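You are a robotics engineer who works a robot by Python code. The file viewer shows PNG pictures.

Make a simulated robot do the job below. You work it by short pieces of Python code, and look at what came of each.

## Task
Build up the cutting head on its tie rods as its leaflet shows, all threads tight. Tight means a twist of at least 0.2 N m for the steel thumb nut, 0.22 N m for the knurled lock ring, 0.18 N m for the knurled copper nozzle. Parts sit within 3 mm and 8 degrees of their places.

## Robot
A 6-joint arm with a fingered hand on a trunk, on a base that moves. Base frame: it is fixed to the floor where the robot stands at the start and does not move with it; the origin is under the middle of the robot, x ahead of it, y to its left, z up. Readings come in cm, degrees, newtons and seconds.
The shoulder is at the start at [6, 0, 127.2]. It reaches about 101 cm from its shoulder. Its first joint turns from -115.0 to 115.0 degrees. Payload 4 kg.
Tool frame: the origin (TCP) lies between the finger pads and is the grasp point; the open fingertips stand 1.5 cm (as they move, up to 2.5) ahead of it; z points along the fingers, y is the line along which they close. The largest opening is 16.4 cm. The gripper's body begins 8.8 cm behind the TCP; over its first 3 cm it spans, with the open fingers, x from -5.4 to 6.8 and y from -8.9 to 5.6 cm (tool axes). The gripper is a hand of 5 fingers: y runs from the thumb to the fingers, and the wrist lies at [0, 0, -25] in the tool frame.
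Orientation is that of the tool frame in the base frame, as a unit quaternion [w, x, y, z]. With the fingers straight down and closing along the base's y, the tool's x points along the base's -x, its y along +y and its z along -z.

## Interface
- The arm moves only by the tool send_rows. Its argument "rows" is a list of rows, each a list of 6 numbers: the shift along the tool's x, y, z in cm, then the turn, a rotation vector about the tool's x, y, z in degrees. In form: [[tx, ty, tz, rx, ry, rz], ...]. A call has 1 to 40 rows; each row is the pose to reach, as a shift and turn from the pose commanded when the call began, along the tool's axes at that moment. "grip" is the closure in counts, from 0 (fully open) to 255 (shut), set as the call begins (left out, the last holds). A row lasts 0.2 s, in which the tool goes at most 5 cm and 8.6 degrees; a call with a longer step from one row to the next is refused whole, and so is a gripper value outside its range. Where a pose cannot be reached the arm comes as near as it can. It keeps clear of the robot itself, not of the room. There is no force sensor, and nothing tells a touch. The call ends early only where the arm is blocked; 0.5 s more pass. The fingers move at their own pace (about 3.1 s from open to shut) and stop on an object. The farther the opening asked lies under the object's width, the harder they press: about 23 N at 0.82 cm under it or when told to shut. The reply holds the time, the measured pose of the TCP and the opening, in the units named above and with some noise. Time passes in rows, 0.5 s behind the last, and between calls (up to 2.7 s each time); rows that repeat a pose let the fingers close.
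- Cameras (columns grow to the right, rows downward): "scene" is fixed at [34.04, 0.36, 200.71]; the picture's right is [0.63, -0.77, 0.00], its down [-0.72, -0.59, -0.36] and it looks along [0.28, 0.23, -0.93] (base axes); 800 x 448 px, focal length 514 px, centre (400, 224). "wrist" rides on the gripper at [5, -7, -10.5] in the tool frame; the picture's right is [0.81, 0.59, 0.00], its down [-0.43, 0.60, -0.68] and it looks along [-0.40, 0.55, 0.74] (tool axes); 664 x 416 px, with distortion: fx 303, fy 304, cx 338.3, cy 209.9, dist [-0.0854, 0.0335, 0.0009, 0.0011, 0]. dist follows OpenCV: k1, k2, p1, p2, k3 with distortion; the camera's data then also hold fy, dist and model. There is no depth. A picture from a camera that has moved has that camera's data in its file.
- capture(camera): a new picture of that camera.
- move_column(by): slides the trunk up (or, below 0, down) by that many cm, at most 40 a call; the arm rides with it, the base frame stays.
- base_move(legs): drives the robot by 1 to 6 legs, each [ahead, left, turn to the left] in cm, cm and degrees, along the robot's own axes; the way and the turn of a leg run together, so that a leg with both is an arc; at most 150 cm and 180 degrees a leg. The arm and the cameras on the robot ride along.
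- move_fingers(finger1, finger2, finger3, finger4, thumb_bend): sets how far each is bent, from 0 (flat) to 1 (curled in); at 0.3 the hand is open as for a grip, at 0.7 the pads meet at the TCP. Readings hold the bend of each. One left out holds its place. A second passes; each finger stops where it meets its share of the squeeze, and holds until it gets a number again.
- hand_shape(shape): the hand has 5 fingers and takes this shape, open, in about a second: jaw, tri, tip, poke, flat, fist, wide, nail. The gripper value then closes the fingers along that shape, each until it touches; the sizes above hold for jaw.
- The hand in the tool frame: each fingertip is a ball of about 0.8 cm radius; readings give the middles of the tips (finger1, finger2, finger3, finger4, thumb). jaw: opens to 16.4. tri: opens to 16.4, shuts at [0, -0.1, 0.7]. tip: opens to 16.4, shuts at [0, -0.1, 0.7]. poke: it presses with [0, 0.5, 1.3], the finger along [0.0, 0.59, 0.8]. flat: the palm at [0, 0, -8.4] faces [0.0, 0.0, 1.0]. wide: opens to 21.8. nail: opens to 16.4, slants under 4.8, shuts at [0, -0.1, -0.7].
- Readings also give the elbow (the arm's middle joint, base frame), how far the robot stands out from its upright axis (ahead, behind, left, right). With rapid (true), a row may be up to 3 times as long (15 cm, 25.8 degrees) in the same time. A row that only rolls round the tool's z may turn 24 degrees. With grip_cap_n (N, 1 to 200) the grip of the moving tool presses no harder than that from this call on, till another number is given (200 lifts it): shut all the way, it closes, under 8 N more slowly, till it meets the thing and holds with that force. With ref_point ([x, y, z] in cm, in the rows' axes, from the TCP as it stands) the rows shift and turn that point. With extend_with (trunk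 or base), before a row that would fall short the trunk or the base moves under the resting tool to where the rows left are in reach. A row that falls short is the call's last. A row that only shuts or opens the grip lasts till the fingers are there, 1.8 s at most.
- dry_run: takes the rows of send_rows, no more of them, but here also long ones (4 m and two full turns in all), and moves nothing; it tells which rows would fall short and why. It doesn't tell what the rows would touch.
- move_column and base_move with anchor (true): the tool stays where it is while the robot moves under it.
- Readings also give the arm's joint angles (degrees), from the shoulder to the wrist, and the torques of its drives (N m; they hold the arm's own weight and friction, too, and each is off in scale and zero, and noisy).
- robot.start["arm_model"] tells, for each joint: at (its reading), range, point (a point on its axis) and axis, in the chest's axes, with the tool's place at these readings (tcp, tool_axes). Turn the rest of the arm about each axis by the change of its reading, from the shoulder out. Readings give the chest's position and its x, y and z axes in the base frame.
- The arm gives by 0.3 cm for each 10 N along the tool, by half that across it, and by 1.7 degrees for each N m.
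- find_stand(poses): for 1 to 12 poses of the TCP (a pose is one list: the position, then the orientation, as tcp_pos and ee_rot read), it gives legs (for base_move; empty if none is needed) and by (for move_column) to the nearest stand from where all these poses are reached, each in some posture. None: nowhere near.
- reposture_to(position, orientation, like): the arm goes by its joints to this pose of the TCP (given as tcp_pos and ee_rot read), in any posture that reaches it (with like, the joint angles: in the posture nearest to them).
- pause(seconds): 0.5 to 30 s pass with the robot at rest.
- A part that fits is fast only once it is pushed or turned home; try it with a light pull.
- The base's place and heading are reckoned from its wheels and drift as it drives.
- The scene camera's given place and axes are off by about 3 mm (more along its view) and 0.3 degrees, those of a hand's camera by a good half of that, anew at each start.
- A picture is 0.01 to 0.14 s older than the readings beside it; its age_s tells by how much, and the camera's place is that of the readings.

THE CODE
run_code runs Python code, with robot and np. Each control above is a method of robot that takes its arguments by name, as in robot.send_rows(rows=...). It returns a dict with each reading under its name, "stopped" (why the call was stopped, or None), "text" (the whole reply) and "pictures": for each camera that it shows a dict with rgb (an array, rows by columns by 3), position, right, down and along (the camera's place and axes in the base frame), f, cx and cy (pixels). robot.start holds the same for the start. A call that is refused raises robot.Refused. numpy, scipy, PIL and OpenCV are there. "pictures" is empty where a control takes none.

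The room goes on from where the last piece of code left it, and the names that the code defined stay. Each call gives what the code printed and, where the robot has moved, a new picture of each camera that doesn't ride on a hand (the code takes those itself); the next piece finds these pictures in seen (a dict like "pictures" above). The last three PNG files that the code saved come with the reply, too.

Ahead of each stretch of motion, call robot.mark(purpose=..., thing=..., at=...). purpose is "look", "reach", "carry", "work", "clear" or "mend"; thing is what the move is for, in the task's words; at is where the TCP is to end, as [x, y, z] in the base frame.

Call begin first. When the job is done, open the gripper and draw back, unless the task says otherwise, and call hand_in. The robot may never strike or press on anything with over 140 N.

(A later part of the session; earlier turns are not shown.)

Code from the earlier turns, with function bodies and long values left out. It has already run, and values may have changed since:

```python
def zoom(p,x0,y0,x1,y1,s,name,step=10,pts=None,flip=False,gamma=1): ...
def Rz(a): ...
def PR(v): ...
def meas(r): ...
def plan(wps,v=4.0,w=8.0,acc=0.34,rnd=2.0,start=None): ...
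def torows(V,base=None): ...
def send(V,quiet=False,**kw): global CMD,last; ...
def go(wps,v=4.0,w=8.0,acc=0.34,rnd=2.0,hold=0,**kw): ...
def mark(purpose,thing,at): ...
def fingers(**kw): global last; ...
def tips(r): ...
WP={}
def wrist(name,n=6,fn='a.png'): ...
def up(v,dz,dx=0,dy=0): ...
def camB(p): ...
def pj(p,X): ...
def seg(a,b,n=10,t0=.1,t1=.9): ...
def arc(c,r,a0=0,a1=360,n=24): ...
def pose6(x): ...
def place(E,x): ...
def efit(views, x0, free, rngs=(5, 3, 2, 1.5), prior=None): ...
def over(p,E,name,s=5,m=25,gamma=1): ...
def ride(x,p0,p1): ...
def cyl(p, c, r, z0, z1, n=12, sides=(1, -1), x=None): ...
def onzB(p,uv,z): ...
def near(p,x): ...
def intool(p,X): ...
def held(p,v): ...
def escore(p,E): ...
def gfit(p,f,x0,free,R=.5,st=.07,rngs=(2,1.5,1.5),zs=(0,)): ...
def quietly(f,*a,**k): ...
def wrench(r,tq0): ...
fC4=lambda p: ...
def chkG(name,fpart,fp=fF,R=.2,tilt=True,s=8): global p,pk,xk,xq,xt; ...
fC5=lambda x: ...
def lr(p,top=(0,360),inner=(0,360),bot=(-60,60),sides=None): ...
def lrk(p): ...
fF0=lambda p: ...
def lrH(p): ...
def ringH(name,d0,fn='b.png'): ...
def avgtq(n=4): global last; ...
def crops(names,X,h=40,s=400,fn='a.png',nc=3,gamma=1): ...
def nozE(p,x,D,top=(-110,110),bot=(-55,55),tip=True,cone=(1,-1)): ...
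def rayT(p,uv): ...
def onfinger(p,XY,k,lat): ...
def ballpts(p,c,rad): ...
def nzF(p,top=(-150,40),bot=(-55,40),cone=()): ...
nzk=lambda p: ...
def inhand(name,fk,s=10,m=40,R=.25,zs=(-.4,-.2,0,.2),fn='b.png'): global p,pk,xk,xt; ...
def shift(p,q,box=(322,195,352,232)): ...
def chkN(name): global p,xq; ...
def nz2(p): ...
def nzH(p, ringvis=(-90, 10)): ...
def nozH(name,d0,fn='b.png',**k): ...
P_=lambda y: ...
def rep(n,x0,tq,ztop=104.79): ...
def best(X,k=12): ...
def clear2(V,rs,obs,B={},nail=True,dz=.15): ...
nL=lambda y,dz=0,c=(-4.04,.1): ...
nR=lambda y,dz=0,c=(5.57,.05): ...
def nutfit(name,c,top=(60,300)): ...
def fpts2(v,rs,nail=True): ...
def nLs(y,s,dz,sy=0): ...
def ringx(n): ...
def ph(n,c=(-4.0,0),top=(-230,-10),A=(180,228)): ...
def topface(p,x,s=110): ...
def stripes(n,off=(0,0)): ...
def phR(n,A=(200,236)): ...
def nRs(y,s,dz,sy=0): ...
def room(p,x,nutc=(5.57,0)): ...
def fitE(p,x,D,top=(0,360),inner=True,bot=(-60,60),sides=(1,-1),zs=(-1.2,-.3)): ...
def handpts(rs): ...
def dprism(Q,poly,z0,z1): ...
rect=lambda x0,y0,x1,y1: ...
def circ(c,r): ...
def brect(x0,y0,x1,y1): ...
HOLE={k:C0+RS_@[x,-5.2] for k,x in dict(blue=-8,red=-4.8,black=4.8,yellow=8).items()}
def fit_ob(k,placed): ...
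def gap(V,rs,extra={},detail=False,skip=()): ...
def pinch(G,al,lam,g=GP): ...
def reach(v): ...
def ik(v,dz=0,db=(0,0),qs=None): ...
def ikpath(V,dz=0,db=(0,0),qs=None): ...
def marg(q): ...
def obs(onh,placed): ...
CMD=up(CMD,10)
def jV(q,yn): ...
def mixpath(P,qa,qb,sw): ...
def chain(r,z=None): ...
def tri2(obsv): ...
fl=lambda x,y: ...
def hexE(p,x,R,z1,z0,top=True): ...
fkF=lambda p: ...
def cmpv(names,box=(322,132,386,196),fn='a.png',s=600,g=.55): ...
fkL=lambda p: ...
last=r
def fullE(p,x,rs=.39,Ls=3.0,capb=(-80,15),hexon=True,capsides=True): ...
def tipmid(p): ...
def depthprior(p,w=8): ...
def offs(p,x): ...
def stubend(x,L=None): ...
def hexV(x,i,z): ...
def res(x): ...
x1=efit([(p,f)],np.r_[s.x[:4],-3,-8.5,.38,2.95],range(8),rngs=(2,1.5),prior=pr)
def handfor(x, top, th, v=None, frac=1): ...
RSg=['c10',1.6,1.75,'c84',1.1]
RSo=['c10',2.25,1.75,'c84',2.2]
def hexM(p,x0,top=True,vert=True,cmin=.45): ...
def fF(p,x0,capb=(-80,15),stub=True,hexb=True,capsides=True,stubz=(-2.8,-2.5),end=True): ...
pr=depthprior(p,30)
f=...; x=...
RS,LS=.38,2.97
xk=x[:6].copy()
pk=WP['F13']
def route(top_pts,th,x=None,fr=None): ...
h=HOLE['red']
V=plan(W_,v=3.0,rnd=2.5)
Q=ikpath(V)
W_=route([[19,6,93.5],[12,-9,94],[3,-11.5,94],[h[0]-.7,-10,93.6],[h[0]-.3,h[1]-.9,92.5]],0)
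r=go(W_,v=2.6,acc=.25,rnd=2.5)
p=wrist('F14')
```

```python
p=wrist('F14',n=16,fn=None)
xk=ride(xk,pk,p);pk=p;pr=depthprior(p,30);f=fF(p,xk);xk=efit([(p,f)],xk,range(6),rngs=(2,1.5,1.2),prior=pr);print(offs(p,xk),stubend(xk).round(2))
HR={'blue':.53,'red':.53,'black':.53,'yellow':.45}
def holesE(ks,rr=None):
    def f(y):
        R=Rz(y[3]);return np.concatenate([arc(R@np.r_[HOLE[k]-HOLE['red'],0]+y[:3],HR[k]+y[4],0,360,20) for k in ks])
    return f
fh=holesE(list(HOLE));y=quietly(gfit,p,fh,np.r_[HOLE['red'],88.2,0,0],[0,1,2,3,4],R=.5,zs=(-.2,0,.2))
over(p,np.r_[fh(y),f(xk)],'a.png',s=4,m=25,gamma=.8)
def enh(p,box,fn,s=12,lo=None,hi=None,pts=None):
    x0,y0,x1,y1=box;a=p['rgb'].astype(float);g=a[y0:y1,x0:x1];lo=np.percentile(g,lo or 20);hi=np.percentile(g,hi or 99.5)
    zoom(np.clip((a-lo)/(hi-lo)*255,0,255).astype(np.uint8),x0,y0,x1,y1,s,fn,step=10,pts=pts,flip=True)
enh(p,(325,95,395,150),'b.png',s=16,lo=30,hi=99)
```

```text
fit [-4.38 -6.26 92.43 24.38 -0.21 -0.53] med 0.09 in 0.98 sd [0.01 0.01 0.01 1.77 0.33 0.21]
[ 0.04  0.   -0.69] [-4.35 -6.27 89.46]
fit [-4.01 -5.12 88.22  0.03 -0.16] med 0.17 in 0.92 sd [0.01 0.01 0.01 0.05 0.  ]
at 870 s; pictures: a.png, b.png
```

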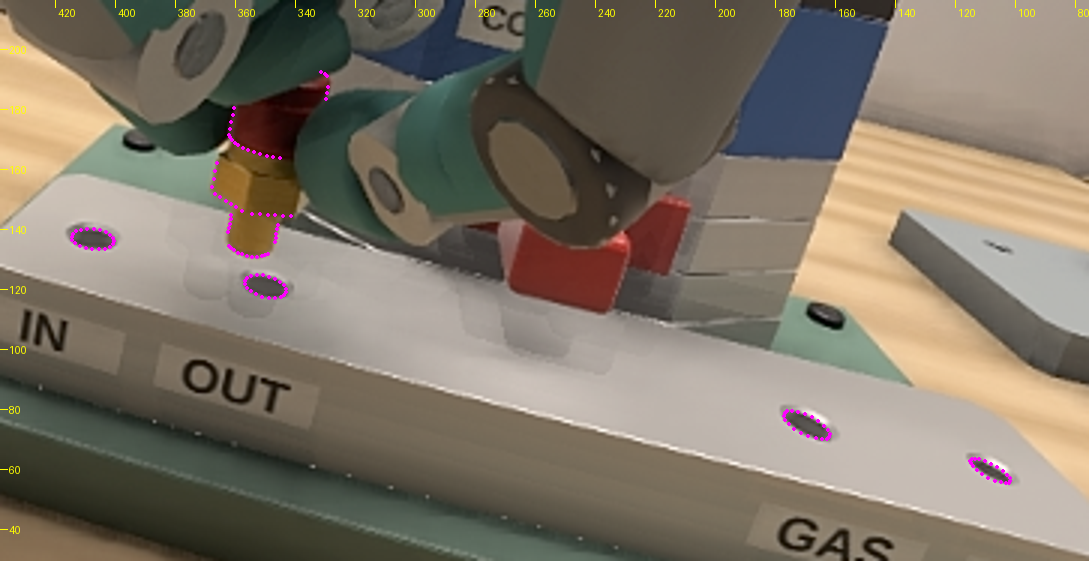

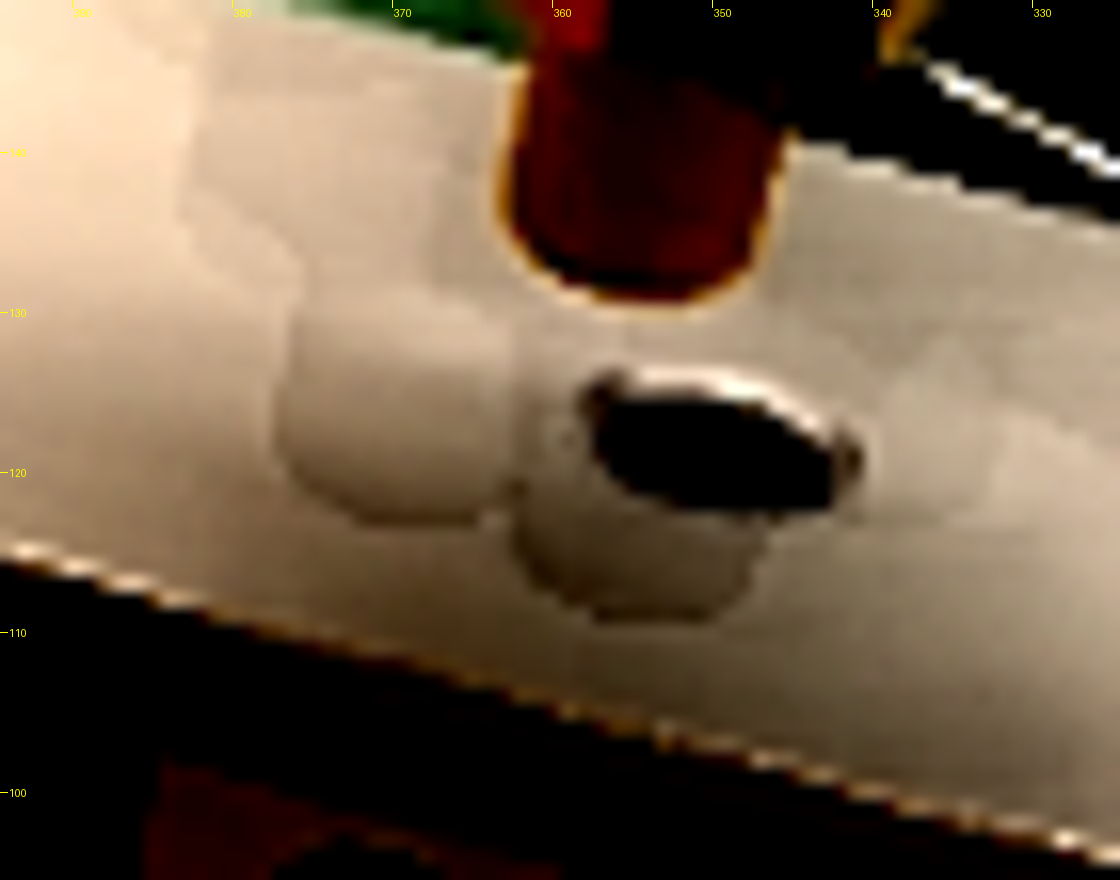

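```python
HR={'blue':.46,'red':.46,'black':.46,'yellow':.38}
y2=efit([(p,fh)],np.r_[y[:2]+[0,.06],y[2],y[3],0],[0,1,2,3,4],rngs=(1.2,1.0))
print(onzB(p,(349.5,122.0),88.22).round(2));enh(p,(335,110,365,135),'b.png',s=30,lo=1,hi=99.9,pts=pj(p,fh(y2)[:,:3]))
hole=onzB(p,(349.5,122.0),88.22)
v1=handfor(xk,hole+[0,0,LS+.35],0);print((v1-CMD).round(2),gap(v1,RSg,detail=1.2))
r=go([v1+np.r_[(CMD-v1)[:2]*.15,.45,0,0,0],v1],v=.7,rnd=.4);tq0=avgtq(2).mean(0)
def look(name,box=(325,115,385,195),depth=True,**k):
    global p,pk,xk,f
    p=wrist(name,n=8,fn=None);xk=ride(xk,pk,p);pk=p;f=fF(p,xk,**k);xk=efit([(p,f)],xk,range(6),rngs=(2.5,1.5,1.2),prior=depthprior(p,30));print('offs',offs(p,xk),'stub end',stubend(xk).round(2),'hole',hole.round(2))
    zoom(p,*box,12,'a.png',step=10,flip=True,gamma=.75,pts=pj(p,np.r_[f(xk),arc(hole,.46,0,360,16)][:,:3]))
look('F15')
```

```text
fit [-4.01 -5.11 88.22  0.07 -0.07] med 0.21 in 0.9 sd [0.01 0.01 0.01 0.05 0.  ]
[-4.   -5.   88.22]
[ 0.37  1.26 -0.89 -0.19  0.2   0.46] {'stack': (0.31, 2), 'h2': (0.6, 3)}
t 871.5 meas [-3.88 -5.22 91.88 47.27 36.22 -6.15] d [-0.08 -0.2   0.28  0.34  0.04 -0.08] w 4.36 q [-43.4, 63.0, 0.0, 125.9, 44.7, -42.6, -46.3] tq [1.3, -20.75, 0.67, 0.0, 0.1, -1.05, -0.01] chest z 139.9 
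fit [-4.12 -5.08 91.66 25.6   0.68 -0.33] med 0.15 in 0.98 sd [0.01 0.01 0.01 1.69 0.38 0.22]
offs [ 0.04  0.   -0.69] stub end [-4.1  -5.05 88.69] hole [-4.   -5.   88.22]
at 873 s; pictures: scene, b.png, a.png
```

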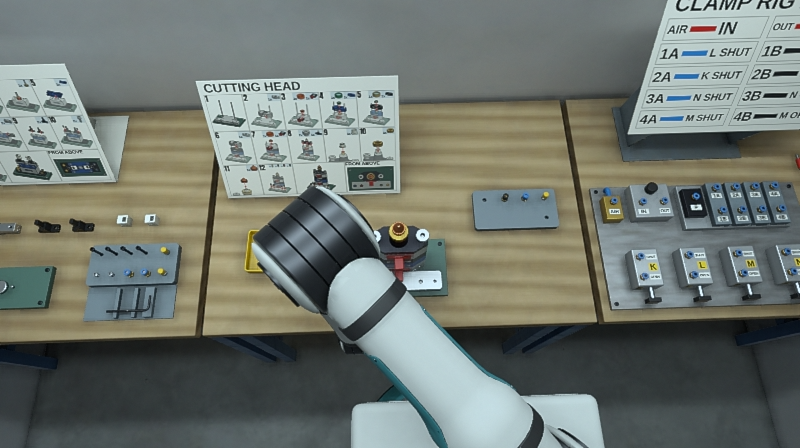

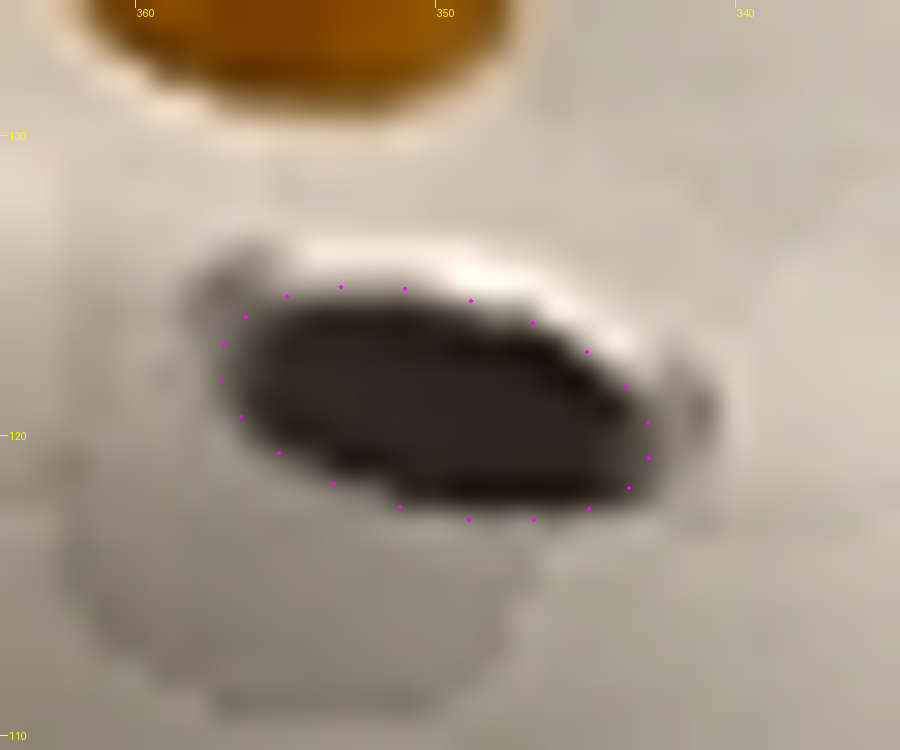

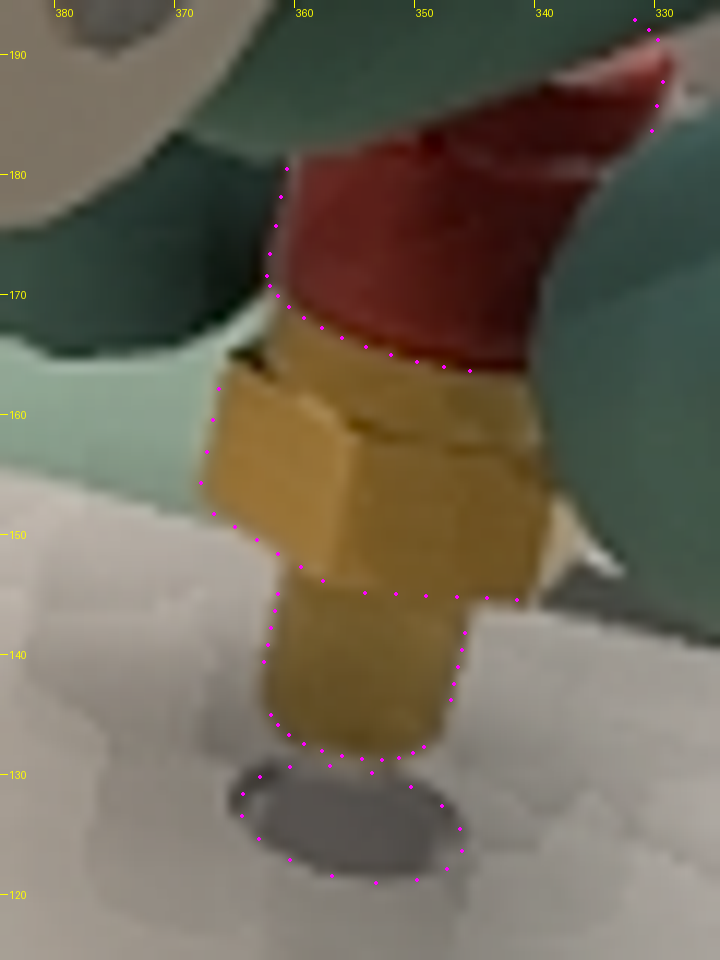

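```python
y3=efit([(p,fh)],y2,[0,1],rngs=(1.2,1.0));hole=np.r_[y3[:2]+[0.01,.11],88.22];print(hole.round(2),onzB(p,(355.5,126.4),88.22).round(2))
d=hole-stubend(xk);print(d.round(2))
mark('work','red fitting',CMD+np.r_[d[0],d[1],d[2]-.9,0,0,0])
def wv(r=None):
    w=wrench(last if r is None else r,tq0);return (PR(CMD)[1]@w[:3]).round(1)
v1=up(CMD,-.25,d[0]*1.3,d[1]*1.3);r=send([v1,up(v1,-.25),up(v1,-.5)]);tips(r);print('F bench',wv())
look('F16',end=False)
```

```text
fit [-4.02 -5.08 88.22  0.07 -0.07] med 0.28 in 0.85 sd [0.01 0.01]
[-4.01 -4.97 88.22] [-4.03 -4.97 88.22]
[ 0.09  0.08 -0.47]
t 873.5 meas [-3.7  -4.92 90.98 47.15 36.12 -5.78] d [-0.02 -0.01  0.13  0.22 -0.06  0.29] w 4.37 q [-43.0, 64.2, 0.0, 125.0, 43.5, -42.9, -45.3] tq [1.06, -20.25, 0.85, -0.18, 0.25, -0.96, 0.0] chest z 139.9 
bend [1.0, 0.65, 0.65, 0.84, 0.7] r [-2.1   1.64  1.75 -1.22  1.09] z [-4.71  0.88  0.63 -1.47  0.66] lat [-0.12  0.2   0.07 -0.05  0.05] w 4.37
F bench [0.2 0.1 0.1]
fit [-4.19 -4.77 90.94 28.22 -5.8  -0.53] med 0.17 in 0.92 sd [0.01 0.01 0.01 1.65 0.91 0.24]
offs [ 0.04  0.   -0.68] stub end [-4.16 -5.07 87.98] hole [-4.01 -4.97 88.22]
at 873 s; pictures: scene, a.png
```

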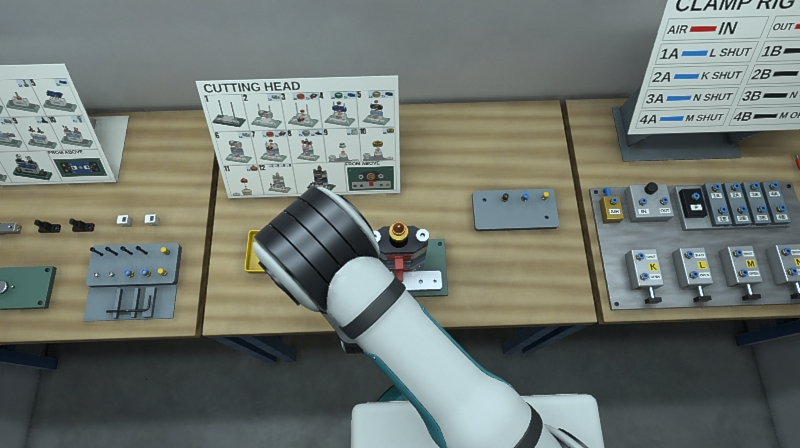

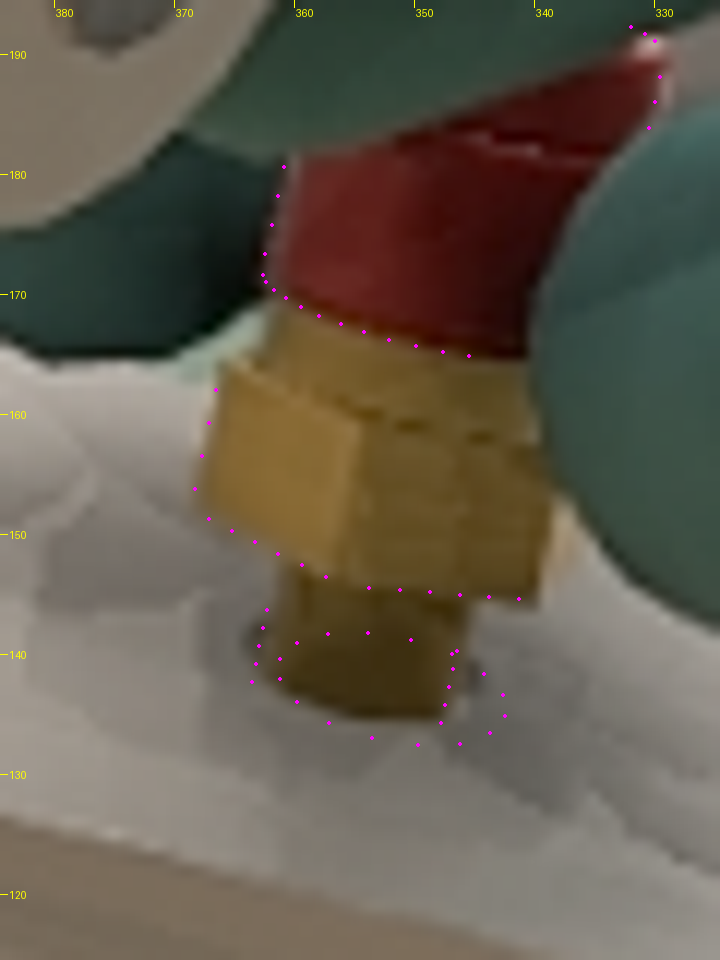

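```python
r=send([up(CMD,-.15,0,-.2),up(CMD,-.35,0,-.28),up(CMD,-.55,0,-.28)]);tips(r);print('F bench',wv())
def look2(name,box=(325,120,385,195)):
    global p,pk,xk,f
    p=wrist(name,n=8,fn=None);xk=ride(xk,pk,p);pk=p;f=fF(p,xk,stub=False);xk=efit([(p,f)],xk,range(6),rngs=(2.5,1.5,1.2),prior=depthprior(p,30));print('offs',offs(p,xk))
    zoom(p,*box,12,'a.png',step=10,flip=True,gamma=.7)
look2('F17')
```

```text
t 874.3 meas [-3.65 -5.35 90.44 47.03 36.11 -5.82] d [ 0.03 -0.16  0.14  0.1  -0.07  0.25] w 4.39 q [-43.4, 65.1, 0.0, 124.7, 43.4, -43.3, -44.6] tq [0.89, -19.61, 0.81, -0.08, 0.04, -0.69, -0.02] chest z 139.91 
bend [1.0, 0.65, 0.65, 0.84, 0.7] r [-2.1   1.62  1.75 -1.22  1.1 ] z [-4.71  0.87  0.63 -1.47  0.51] lat [-0.12  0.15  0.07 -0.05  0.  ] w 4.39
F bench [-0.4 -0.1 -1.7]
fit [-4.22 -5.15 90.66 25.32  1.1  -1.6 ] med 0.13 in 0.95 sd [0.01 0.02 0.01 3.02 0.9  0.64]
offs [ 0.02  0.   -0.75]
at 874 s; pictures: scene, a.png
```

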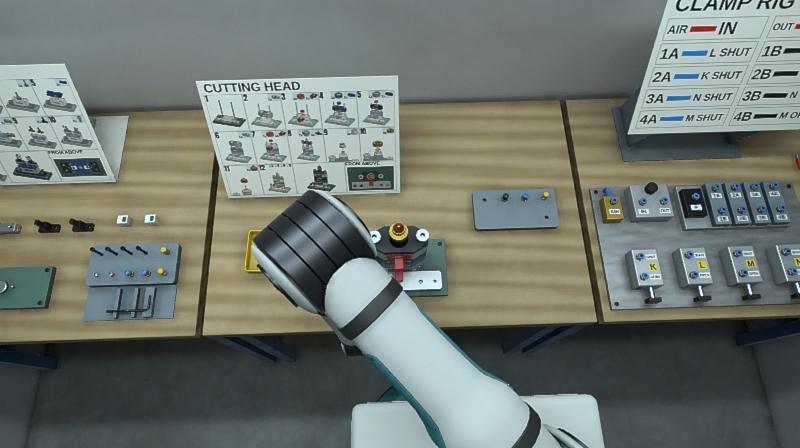

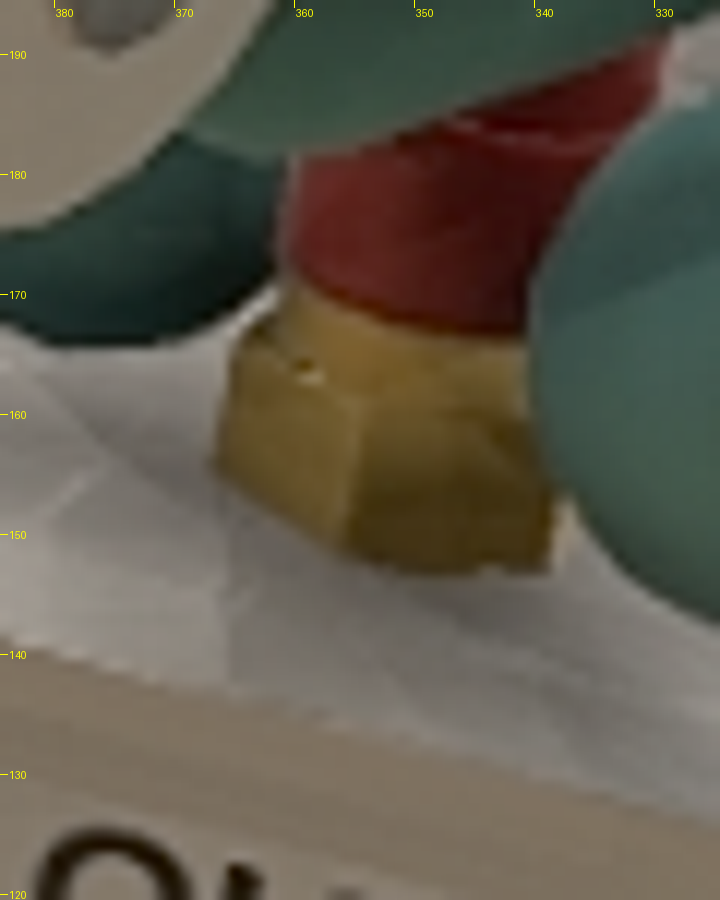

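```python
for i in range(3):
    r=send([up(CMD,-.2)],quiet=True);print('z',meas(r)[0].round(2),'F bench',wv());tips(r)
    if wv()[2]<-14: break
look2('F18')
```

```text
z [-3.81 -5.24 90.46] F bench [ 0.1  0.2 -2.4]
bend [1.0, 0.65, 0.65, 0.84, 0.7] r [-2.1   1.62  1.75 -1.22  1.1 ] z [-4.71  0.87  0.63 -1.47  0.51] lat [-0.12  0.15  0.07 -0.05  0.  ] w 4.35
z [-3.79 -5.27 90.24] F bench [-0.2 -0.2 -3.7]
bend [1.0, 0.65, 0.65, 0.84, 0.7] r [-2.1   1.55  1.75 -1.22  1.04] z [-4.71  0.89  0.63 -1.47  0.52] lat [-0.12  0.1   0.07 -0.05 -0.02] w 4.31
z [-3.61 -5.31 90.09] F bench [ 0.4  0.4 -6.6]
bend [1.0, 0.65, 0.65, 0.84, 0.69] r [-2.1   1.48  1.75 -1.22  0.89] z [-4.71  0.86  0.63 -1.47  0.34] lat [-0.12 -0.1   0.07 -0.05  0.06] w 4.15
fit [-4.2  -5.3  90.05 35.38 11.83 -4.07] med 0.16 in 0.97 sd [0.01 0.02 0.01 4.53 1.76 1.15]
offs [ 0.12  0.01 -0.51]
at 877 s; pictures: scene, a.png
```

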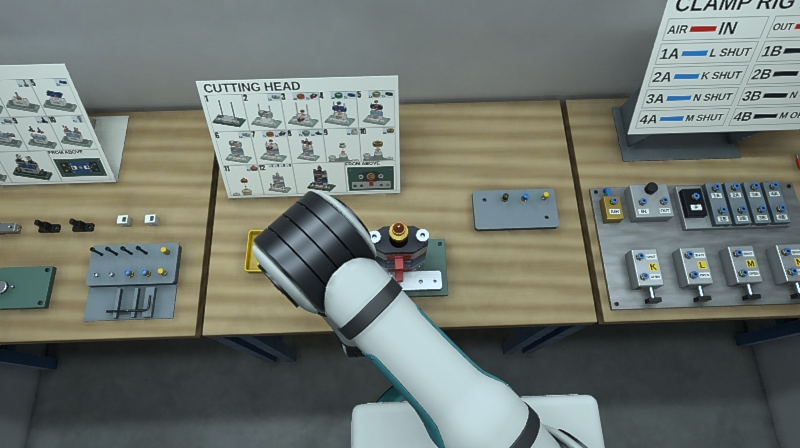

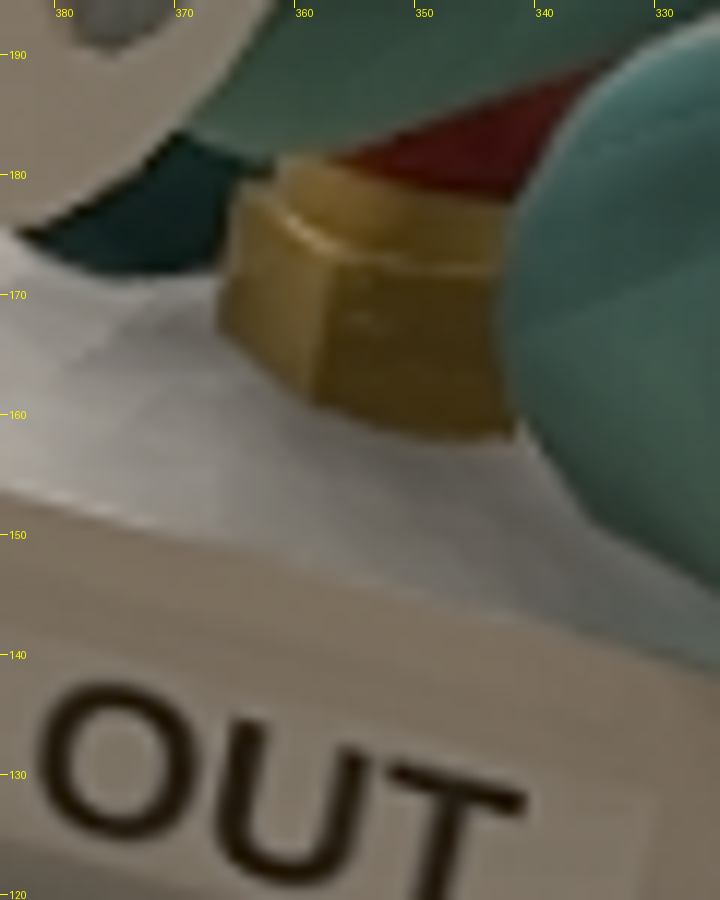

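```python
r=go([up(CMD,.15)],quiet=True)
r=fingers(finger2=0.63,thumb_bend=0.63)
p=wrist('F19',n=8,fn=None)
y4=quietly(gfit,p,holesE(['blue','black','yellow']),y3,[0,1],R=.3);hole=np.r_[y4[:2]+[.01,.11],88.22]
def fS(p,x0):
    g=hexM(p,x0,vert='both')(.8,-1.5,-2.07)
    return lambda x:np.r_[place(arc([0,0,-1.16],.67,near(p,x)-70,near(p,x)+70,14),x),place(g,x)]
x0=np.r_[hole[:2],90.55,25,0,0];f=fS(p,x0)
bs=max((escore(p,f(x0+[0,0,dz,dy,0,0])),dz,dy) for dz in np.arange(-.4,.4,.04) for dy in range(-16,17,4));x0+=[0,0,bs[1],bs[2],0,0]
xs=efit([(p,f)],x0,[0,2,3,5],rngs=(2,1.5,1.2));over(p,np.r_[f(xs),arc(hole,.46)],'a.png',s=12,m=22,gamma=.6);print(hole)
```

```text
bend [1.0, 0.65, 0.65, 0.84, 0.7] r [-2.1   1.87  1.75 -1.21  1.7 ] z [-4.71  0.66  0.63 -1.55  0.29] lat [-0.12  0.14  0.07 -0.04  0.  ] w 4.33
fit [-3.78 -4.84 88.22  0.07 -0.07] med 0.45 in 0.78 sd [0.01 0.01]
fit [-4.01 -4.73 90.48 45.91  0.   -4.63] med 0.16 in 0.94 sd [0.02 0.   0.84 0.59]
[-3.77217598 -4.73346356 88.22      ]
at 879 s; pictures: scene, a.png
```

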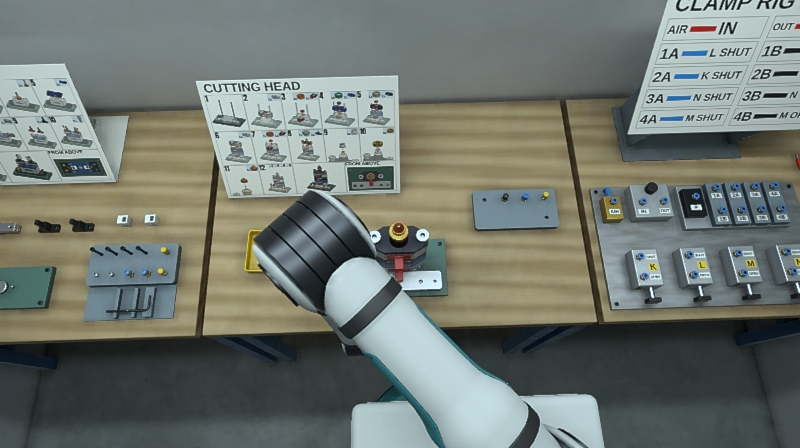

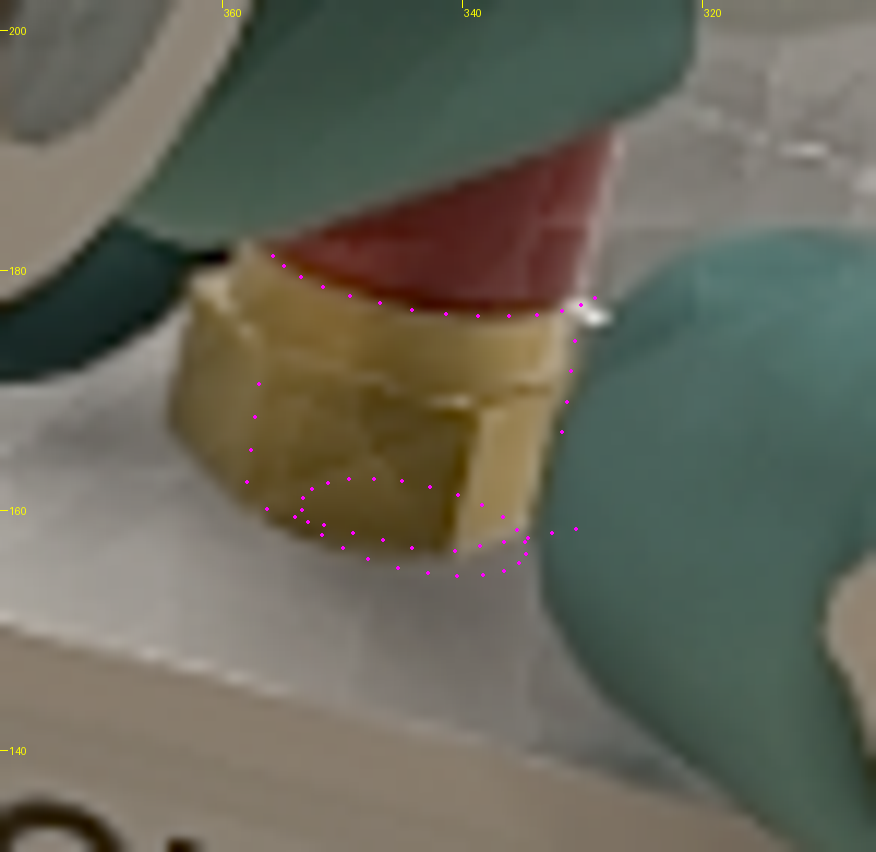

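```python
hole=np.array([-4.02,-4.97,88.22])
T3=np.array(last['fingertips'][2])+[.08,.1,0]
OF=np.array([held(WP[n],T3)[:3]-(PR(WP[n]['cmd'])[0]+PR(WP[n]['cmd'])[1]@T3) for n in ['F14','F15','F16','F17','F18','F19']]);print(OF.round(2));of=OF.mean(0)
def tipat(X,T,v=None):
    v=(CMD if v is None else v).copy();v[:3]=np.array(X)-of-PR(v)[1]@T;return v
vP=tipat([*hole[:2],90.55+.8+.7],T3);print((vP-CMD).round(2))
fo={'fit':(circ(hole[:2],.7),88.2,90.55)}
W_=[up(CMD,1.3),up(vP,.25),vP];V=plan(W_,v=.8,rnd=.5);print([gap(v,RSo,fo) for v in V]);print(gap(up(vP,-1.5),RSo,detail=1.2))
r=send(V);tips(r);tq0=avgtq(1).mean(0)
p=wrist('F20',n=8)
```

```text
[[ 0.26 -0.18  0.13]
 [ 0.16 -0.25  0.24]
 [-0.02 -0.11  0.28]
 [-0.05 -0.09  0.41]
 [ 0.08 -0.25  0.46]
 [ 0.1  -0.08  0.33]]
[ 0.09 -1.39  1.43  0.    0.    0.  ]
[(-0.35, 'man', 4), (-0.06, 'fit', 2), (0.13, 'fit', 1), (0.14, 'fit', 1), (0.24, 'fit', 1), (0.22, 'fit', 2)]
{'man': (-0.5, 4), 'fix': (1.16, 4)}
t 880.0 meas [-3.51 -6.61 91.55 47.03 36.19 -5.9 ] d [ 0.08 -0.03  0.26  0.1   0.01  0.17] w 4.89 q [-44.9, 63.9, 0.0, 127.2, 43.8, -44.0, -43.1] tq [1.1, -19.69, 0.83, 0.0, 0.17, -0.99, 0.01] chest z 140.04 
bend [1.0, 0.63, 0.65, 0.84, 0.63] r [-2.1   2.21  1.75 -1.25  2.21] z [-4.71  0.67  0.63 -1.48  0.6 ] lat [-0.12 -0.01  0.07  0.06 -0.02] w 4.89
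at 881 s; pictures: scene, a.png
```

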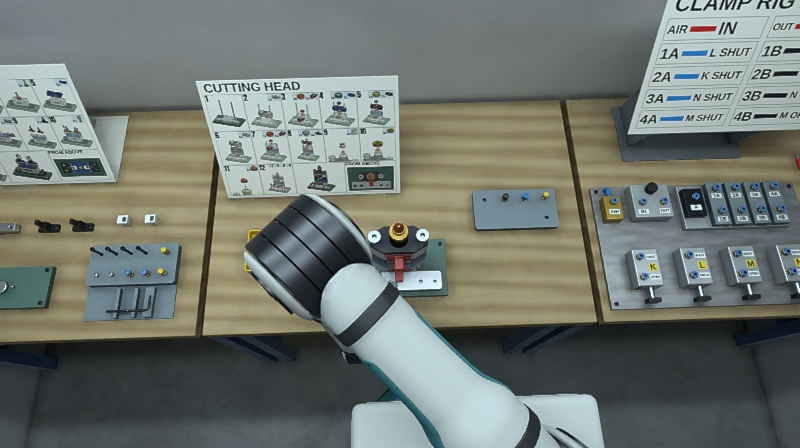

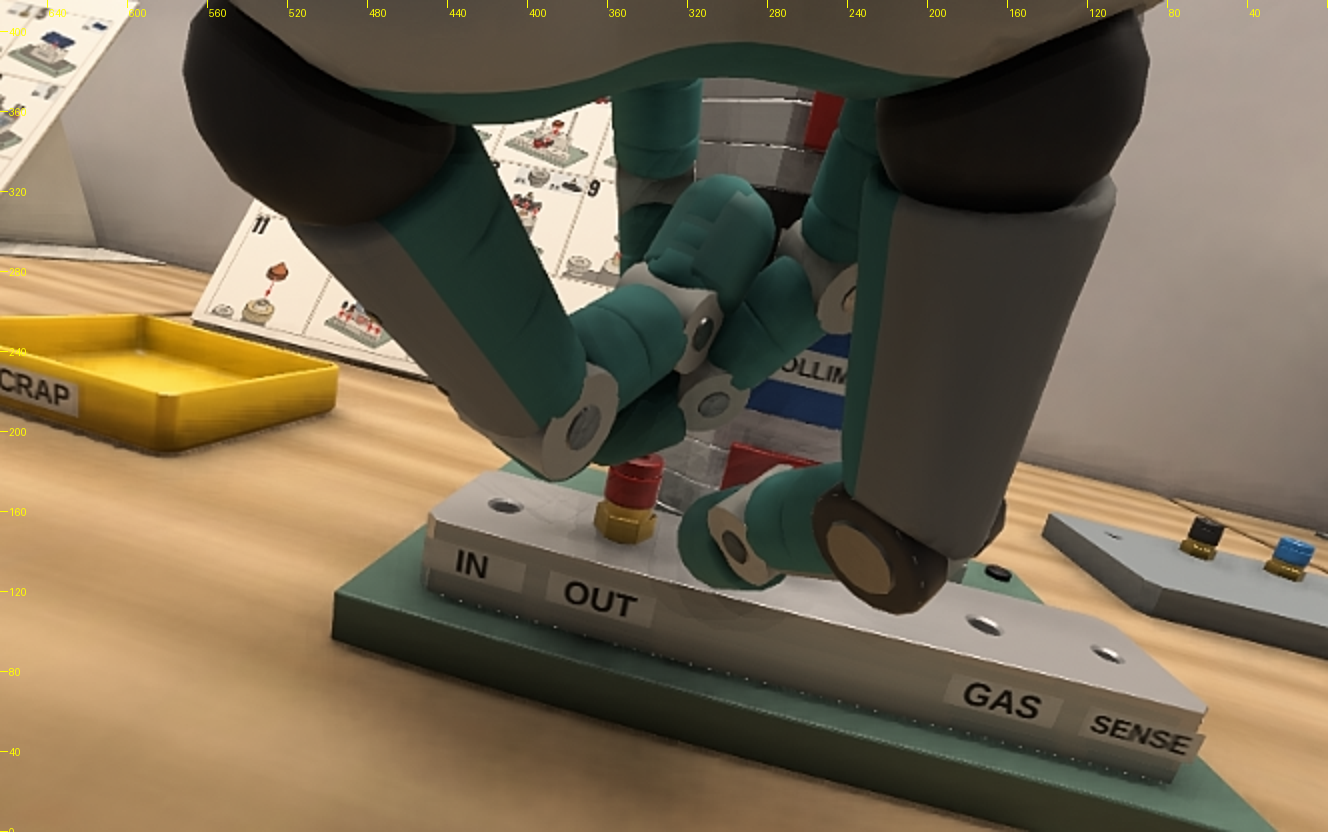

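```python
def seatfit(p,k,others,y0,z0=90.4,fn='a.png',top=(170,260)):
    fh_=holesE(others);y=quietly(gfit,p,fh_,y0,[0,1],R=.25)
    hl=np.r_[(Rz(y[3])@np.r_[HOLE[k]-HOLE['red'],0])[:2]+y[:2]+[.01,.11],88.22]
    x0=np.r_[hl[:2],z0,0,0,0];fa=lambda x:np.r_[place(arc([0,0,-1.16],.67,near(p,x)-70,near(p,x)+70,14),x),cyl(p,(0,0),.67,-1.1,-.6,5,x=x)]
    bs=max((escore(p,np.r_[fa(x0+[dx,0,dz,0,0,0]),hexE(p,x0+[dx,0,dz,yy,0,0],.8,-1.5,-2.07)]),dx,dz,yy) for dx in (-.1,0,.1) for dz in np.arange(-.4,.4,.05) for yy in range(0,60,6));x0+=[bs[1],0,bs[2],bs[3],0,0]
    g=hexM(p,x0,vert='both')(.8,-1.5,-2.07);f=lambda x:np.r_[fa(x),place(g,x)]
    c=camB(p)[0][:2]-hl[:2];c/=np.linalg.norm(c)
    def pr(x):
        t,R=pose6(x);b_=t-R[:,2]*2.3;return np.r_[30*((b_[:2]-hl[:2])@c),.5*(np.array([x[5],-x[4]])@c)]
    x=efit([(p,f)],x0,range(6),rngs=(2,1.5,1.2),prior=pr);t,R=pose6(x);b_=t-R[:,2]*2.07
    print('hole',hl.round(2),'hex underside',b_.round(2),'proud',round(b_[2]-88.22,2));over(p,np.r_[f(x),fh_(y)[:20]],fn,s=10,m=22,gamma=.6);return x,hl
xs,hl=seatfit(WP['F20'],'red',['blue','black','yellow'],y3)
for al,lam in [(248,37),(248,32),(248,28),(240,30),(255,30)]:
    v=tipat([*hole[:2],90.55],T3,pinch([0,0,0],al,lam));print(al,lam,gap(up(v,.3),RSo,fo,detail=1.2))
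```

```text
fit [-3.97 -5.08 88.22  0.07 -0.07] med 0.35 in 0.75 sd [0.01 0.01]
fit [-4.03 -4.97 90.46 57.4  -0.03  0.21] med 0.12 in 0.96 sd [0.01 0.02 0.01 2.26 0.53 0.43]
hole [-3.96 -4.97 88.22] hex underside [-4.04 -4.97 88.39] proud 0.17
248 37 {'man': (0.13, 1), 'fit': (-0.95, 2)}
248 32 {'man': (0.28, 1), 'fit': (-0.95, 2)}
248 28 {'man': (0.4, 1), 'fit': (-0.96, 2)}
240 30 {'man': (0.34, 1), 'fit': (-0.96, 2)}
255 30 {'h1': (1.03, 4), 'h2': (1.07, 3), 'man': (0.34, 1), 'fit': (-0.96, 2)}
at 881 s; pictures: a.png
```

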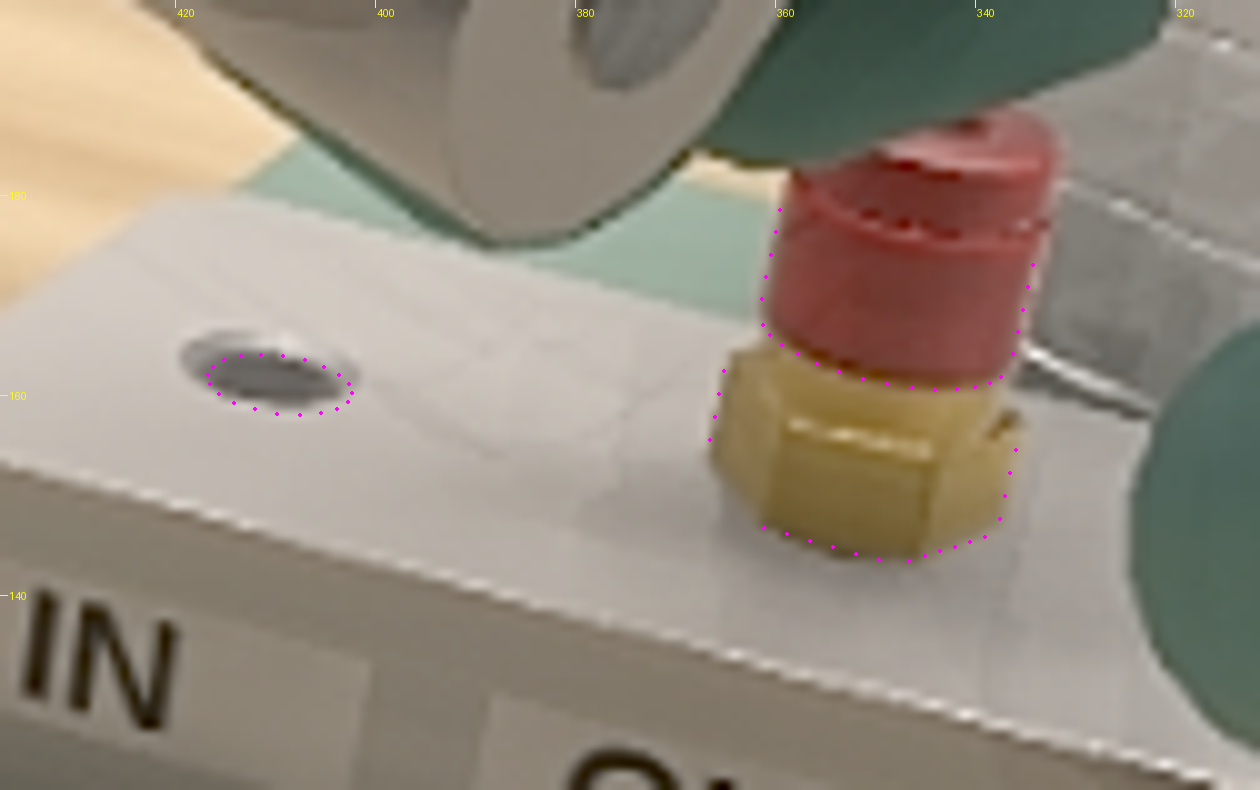

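```python
T3=np.array(last['fingertips'][2])+[.08,.1,0]
vP=tipat([-4.03,-4.97,90.46+.8+.15],T3,pinch([0,0,0],248,30));mark('work','red fitting',up(vP,-.8))
r=go([vP],v=.6,w=3.5);tq0=np.array(r['joint torques']);tips(r)
def press(n,step=.2,lim=22):
    for i in range(n):
        r=send([up(CMD,-step)],quiet=True);F=wv();T=np.array(r['fingertips']);t,R=meas(r)
        print('cmd z %.2f'%CMD[2],'tip3',(t+R@T[2]).round(2),'F',F,'f3',T[2],r['bend'])
        if F[2]<-lim: break
press(4,lim=12)
p=wrist('F21',n=8,fn=None);cmpv(['F20','F21'],box=(305,115,405,205),s=700)
```

```text
t 882.0 meas [ -3.49  -6.75  91.12  49.9   27.8  -11.41] d [ 0.06 -0.13  0.14 -0.1  -0.02 -0.17] w 4.89 q [-44.1, 61.3, 0.0, 123.6, 58.8, -32.4, -63.5] tq [1.32, -19.22, 0.81, -0.37, 0.1, -0.52, 0.0] chest z 140.04 
bend [1.0, 0.63, 0.64, 0.84, 0.63] r [-2.1   2.21  1.93 -1.25  2.13] z [-4.71  0.67  0.71 -1.48  0.79] lat [-0.12 -0.01 -0.04  0.06  0.05] w 4.89
cmd z 90.78 tip3 [-3.85 -4.64 91.17] F [-0.1 -0.3 -3.2] f3 [-1.03  1.49  0.64] [1.0, 0.63, 0.65, 0.84, 0.63]
cmd z 90.58 tip3 [-3.95 -4.74 91.21] F [ 0.8  0.8 -8.3] f3 [-1.14  1.41  0.61] [1.0, 0.63, 0.65, 0.84, 0.63]
cmd z 90.38 tip3 [-3.96 -4.56 91.2 ] F [ 1.  -0.  -9.4] f3 [-1.23  1.36  0.61] [1.0, 0.63, 0.66, 0.84, 0.63]
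cmd z 90.18 tip3 [-4.06 -4.65 91.27] F [  1.5  -0.5 -11.2] f3 [-1.28  1.4   0.43] [1.0, 0.63, 0.66, 0.84, 0.63]
at 884 s; pictures: scene, a.png
```

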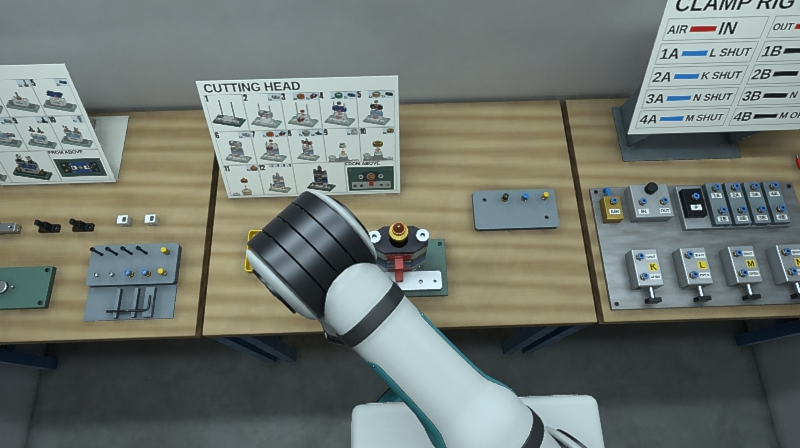

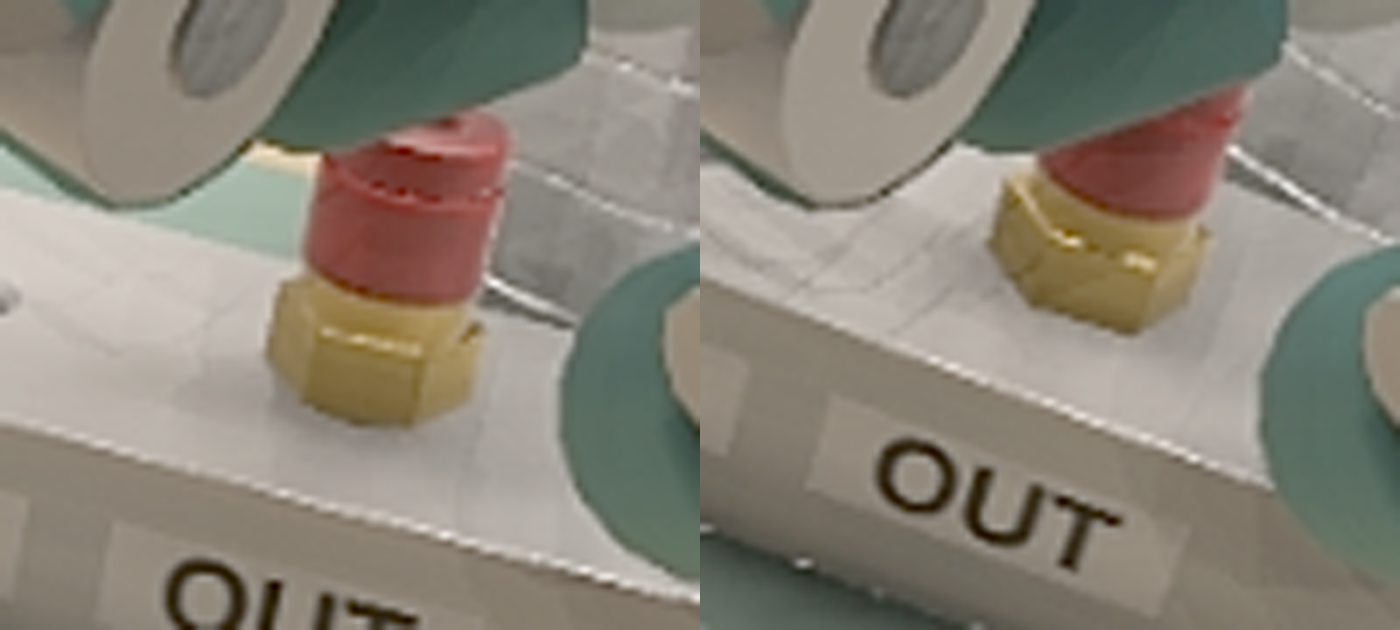

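```python
def manE(y):
    # holes and the front top edge of the manifold, relative to the red hole y[:3]
    R=Rz(y[3]);o=np.r_[HOLE['red'],0];E=[]
    for k in MK: E.append(arc(R@(np.r_[HOLE[k],0]-o)+y[:3],HR[k]+y[4],0,360,20))
    a=np.r_[HOLE['blue'],0]-o;b_=np.r_[HOLE['yellow'],0]-o
    E.append(seg(R@(a+[0,y[5],0])+y[:3],R@(b_+[0,y[5],0])+y[:3],40,0,1))
    return np.concatenate(E)
MK=list(HOLE);p=WP['F14'];yy=max(np.arange(-2.3,-1.6,.03),key=lambda e:escore(p,manE(np.r_[y2,e])[-40:]));yM=efit([(p,manE)],np.r_[y2,yy],[0,1,2,3,5],rngs=(1.5,1.2))
MK=['blue','black','yellow']
def seatfit(p,k,y0,z0=90.4,fn='a.png'):
    y=quietly(gfit,p,manE,y0,[0,1,2],R=.25,st=.06,zs=(-.12,0,.12),rngs=(1.5,1.2))
    hl=np.r_[(Rz(y[3])@np.r_[HOLE[k]-HOLE['red'],0])[:2]+y[:2]+[.01,.11],y[2]]
    x0=np.r_[hl[:2],z0+y[2]-88.22,0,0,0];fa=lambda x:np.r_[place(arc([0,0,-1.16],.67,near(p,x)-60,near(p,x)+60,14),x),cyl(p,(0,0),.67,-1.1,-.8,4,x=x)]
    bs=max((escore(p,np.r_[fa(x0+[dx,0,dz,0,0,0]),hexE(p,x0+[dx,0,dz,yy,0,0],.8,-1.5,-2.07)]),dx,dz,yy) for dx in (-.1,0,.1) for dz in np.arange(-.4,.4,.05) for yy in range(0,60,6));x0+=[bs[1],0,bs[2],bs[3],0,0]
    g=hexM(p,x0,vert='both')(.8,-1.5,-2.07);f=lambda x:np.r_[fa(x),place(g,x)]
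    c=camB(p)[0][:2]-hl[:2];c/=np.linalg.norm(c)
    def pr(x):
        t,R=pose6(x);b_=t-R[:,2]*2.3;return np.r_[30*((b_[:2]-hl[:2])@c),.5*(np.array([x[5],-x[4]])@c)]
    x=efit([(p,f)],x0,range(6),rngs=(2,1.5,1.2),prior=pr);t,R=pose6(x);b_=t-R[:,2]*2.07
    print('hole',hl.round(2),'hex underside',b_.round(2),'proud',round(b_[2]-y[2],2))
    if fn: over(p,np.r_[f(x),manE(y)],fn,s=10,m=22,gamma=.6)
    return x,hl
for n in ['F20','F21']: xs,hl=seatfit(WP[n],'red',yM)
```

```text
fit [-4.01 -5.12 88.22 -0.07 -0.07 -1.74] med 0.15 in 0.99 sd [0.   0.01 0.01 0.04 0.01]
fit [-4.01 -5.14 88.27 -0.07 -0.07 -1.74] med 0.2 in 0.98 sd [0.01 0.01 0.01]
fit [-4.02 -5.03 90.49 16.16  0.11 -0.01] med 0.13 in 0.93 sd [0.01 0.02 0.01 1.91 0.55 0.46]
hole [-4.   -5.03 88.27] hex underside [-4.02 -5.03 88.42] proud 0.15
fit [-4.11 -5.08 88.22 -0.07 -0.07 -1.74] med 0.18 in 0.92 sd [0.01 0.01 0.01]
fit [-4.16 -4.98 90.31  8.29  0.23 -0.39] med 0.09 in 1.0 sd [0.01 0.02 0.01 2.   0.53 0.5 ]
hole [-4.1  -4.97 88.22] hex underside [-4.15 -4.97 88.24] proud 0.02
at 884 s; pictures: a.png
```

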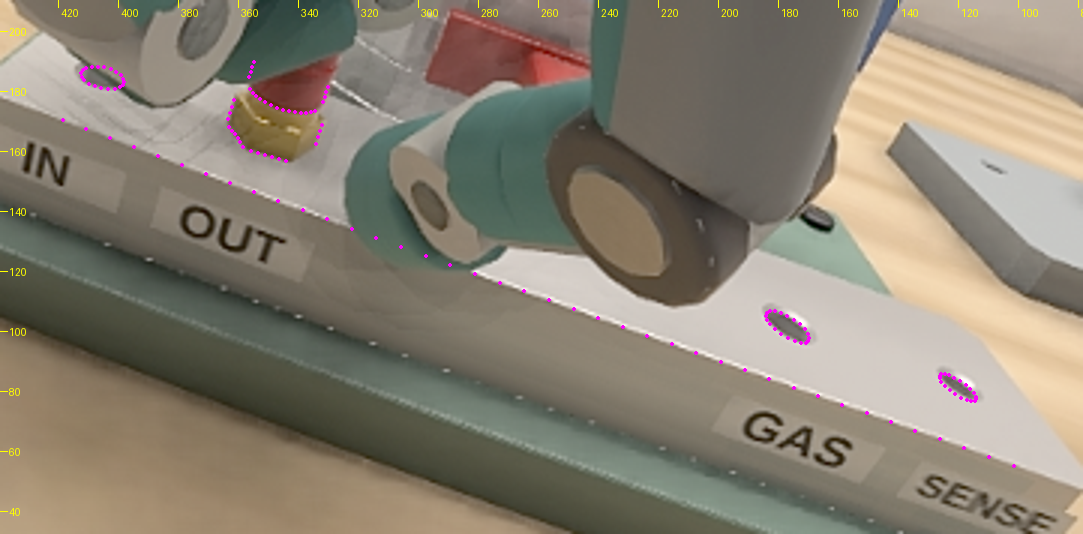

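```python
of=np.array([.12,-.17,.22])
GPc=np.array([.45,.22,.78])
vC=tipat([-4.05,-4.98,90.29-.55],GPc,pinch([0,0,0],248,37))
fo={'fit':(circ(hole[:2],.7),88.2,90.3)}
W_=[up(CMD,1.1),up(vC,1.0),vC];V=plan(W_,v=.8,w=3.5,rnd=.5);print([gap(up(v,.2),RSo,fo) for v in V])
r=send(V);tq0=avgtq(1).mean(0);tips(last)
p=wrist('F22',n=8,fn=None);xs,hl=seatfit(p,'red',yM,z0=90.3);print(intool(p,xs[:3]-[0,0,.55]).round(2))
```

```text
[(-0.52, 'fit', 2), (-0.08, 'fit', 2), (0.18, 'fit', 1), (0.17, 'fit', 1), (0.31, 'fit', 1), (0.28, 'fit', 2), (0.15, 'fit', 2)]
t 886.0 meas [ -3.93  -5.03  90.55  49.81  34.5  -13.91] d [-0.01  0.08  0.19 -0.19  0.2  -0.05] w 4.89 q [-46.6, 65.3, 0.0, 120.3, 61.9, -39.6, -63.5] tq [1.08, -20.75, 0.65, -0.34, 0.11, -0.95, 0.0] chest z 139.97 
bend [1.0, 0.63, 0.65, 0.84, 0.63] r [-2.1   2.21  1.79 -1.25  2.13] z [-4.71  0.67  0.44 -1.48  0.79] lat [-0.12 -0.01 -0.06  0.06  0.05] w 4.89
fit [-4.03 -5.16 88.27 -0.07 -0.07 -1.74] med 0.23 in 0.96 sd [0.01 0.01 0.01]
fit [-4.04 -5.05 90.38  9.7   0.2  -0.04] med 0.09 in 0.95 sd [0.01 0.02 0.01 1.67 0.52 0.44]
hole [-4.02 -5.05 88.27] hex underside [-4.04 -5.04 88.31] proud 0.04
[0.46 0.16 0.62]
at 887 s; pictures: scene, a.png
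```

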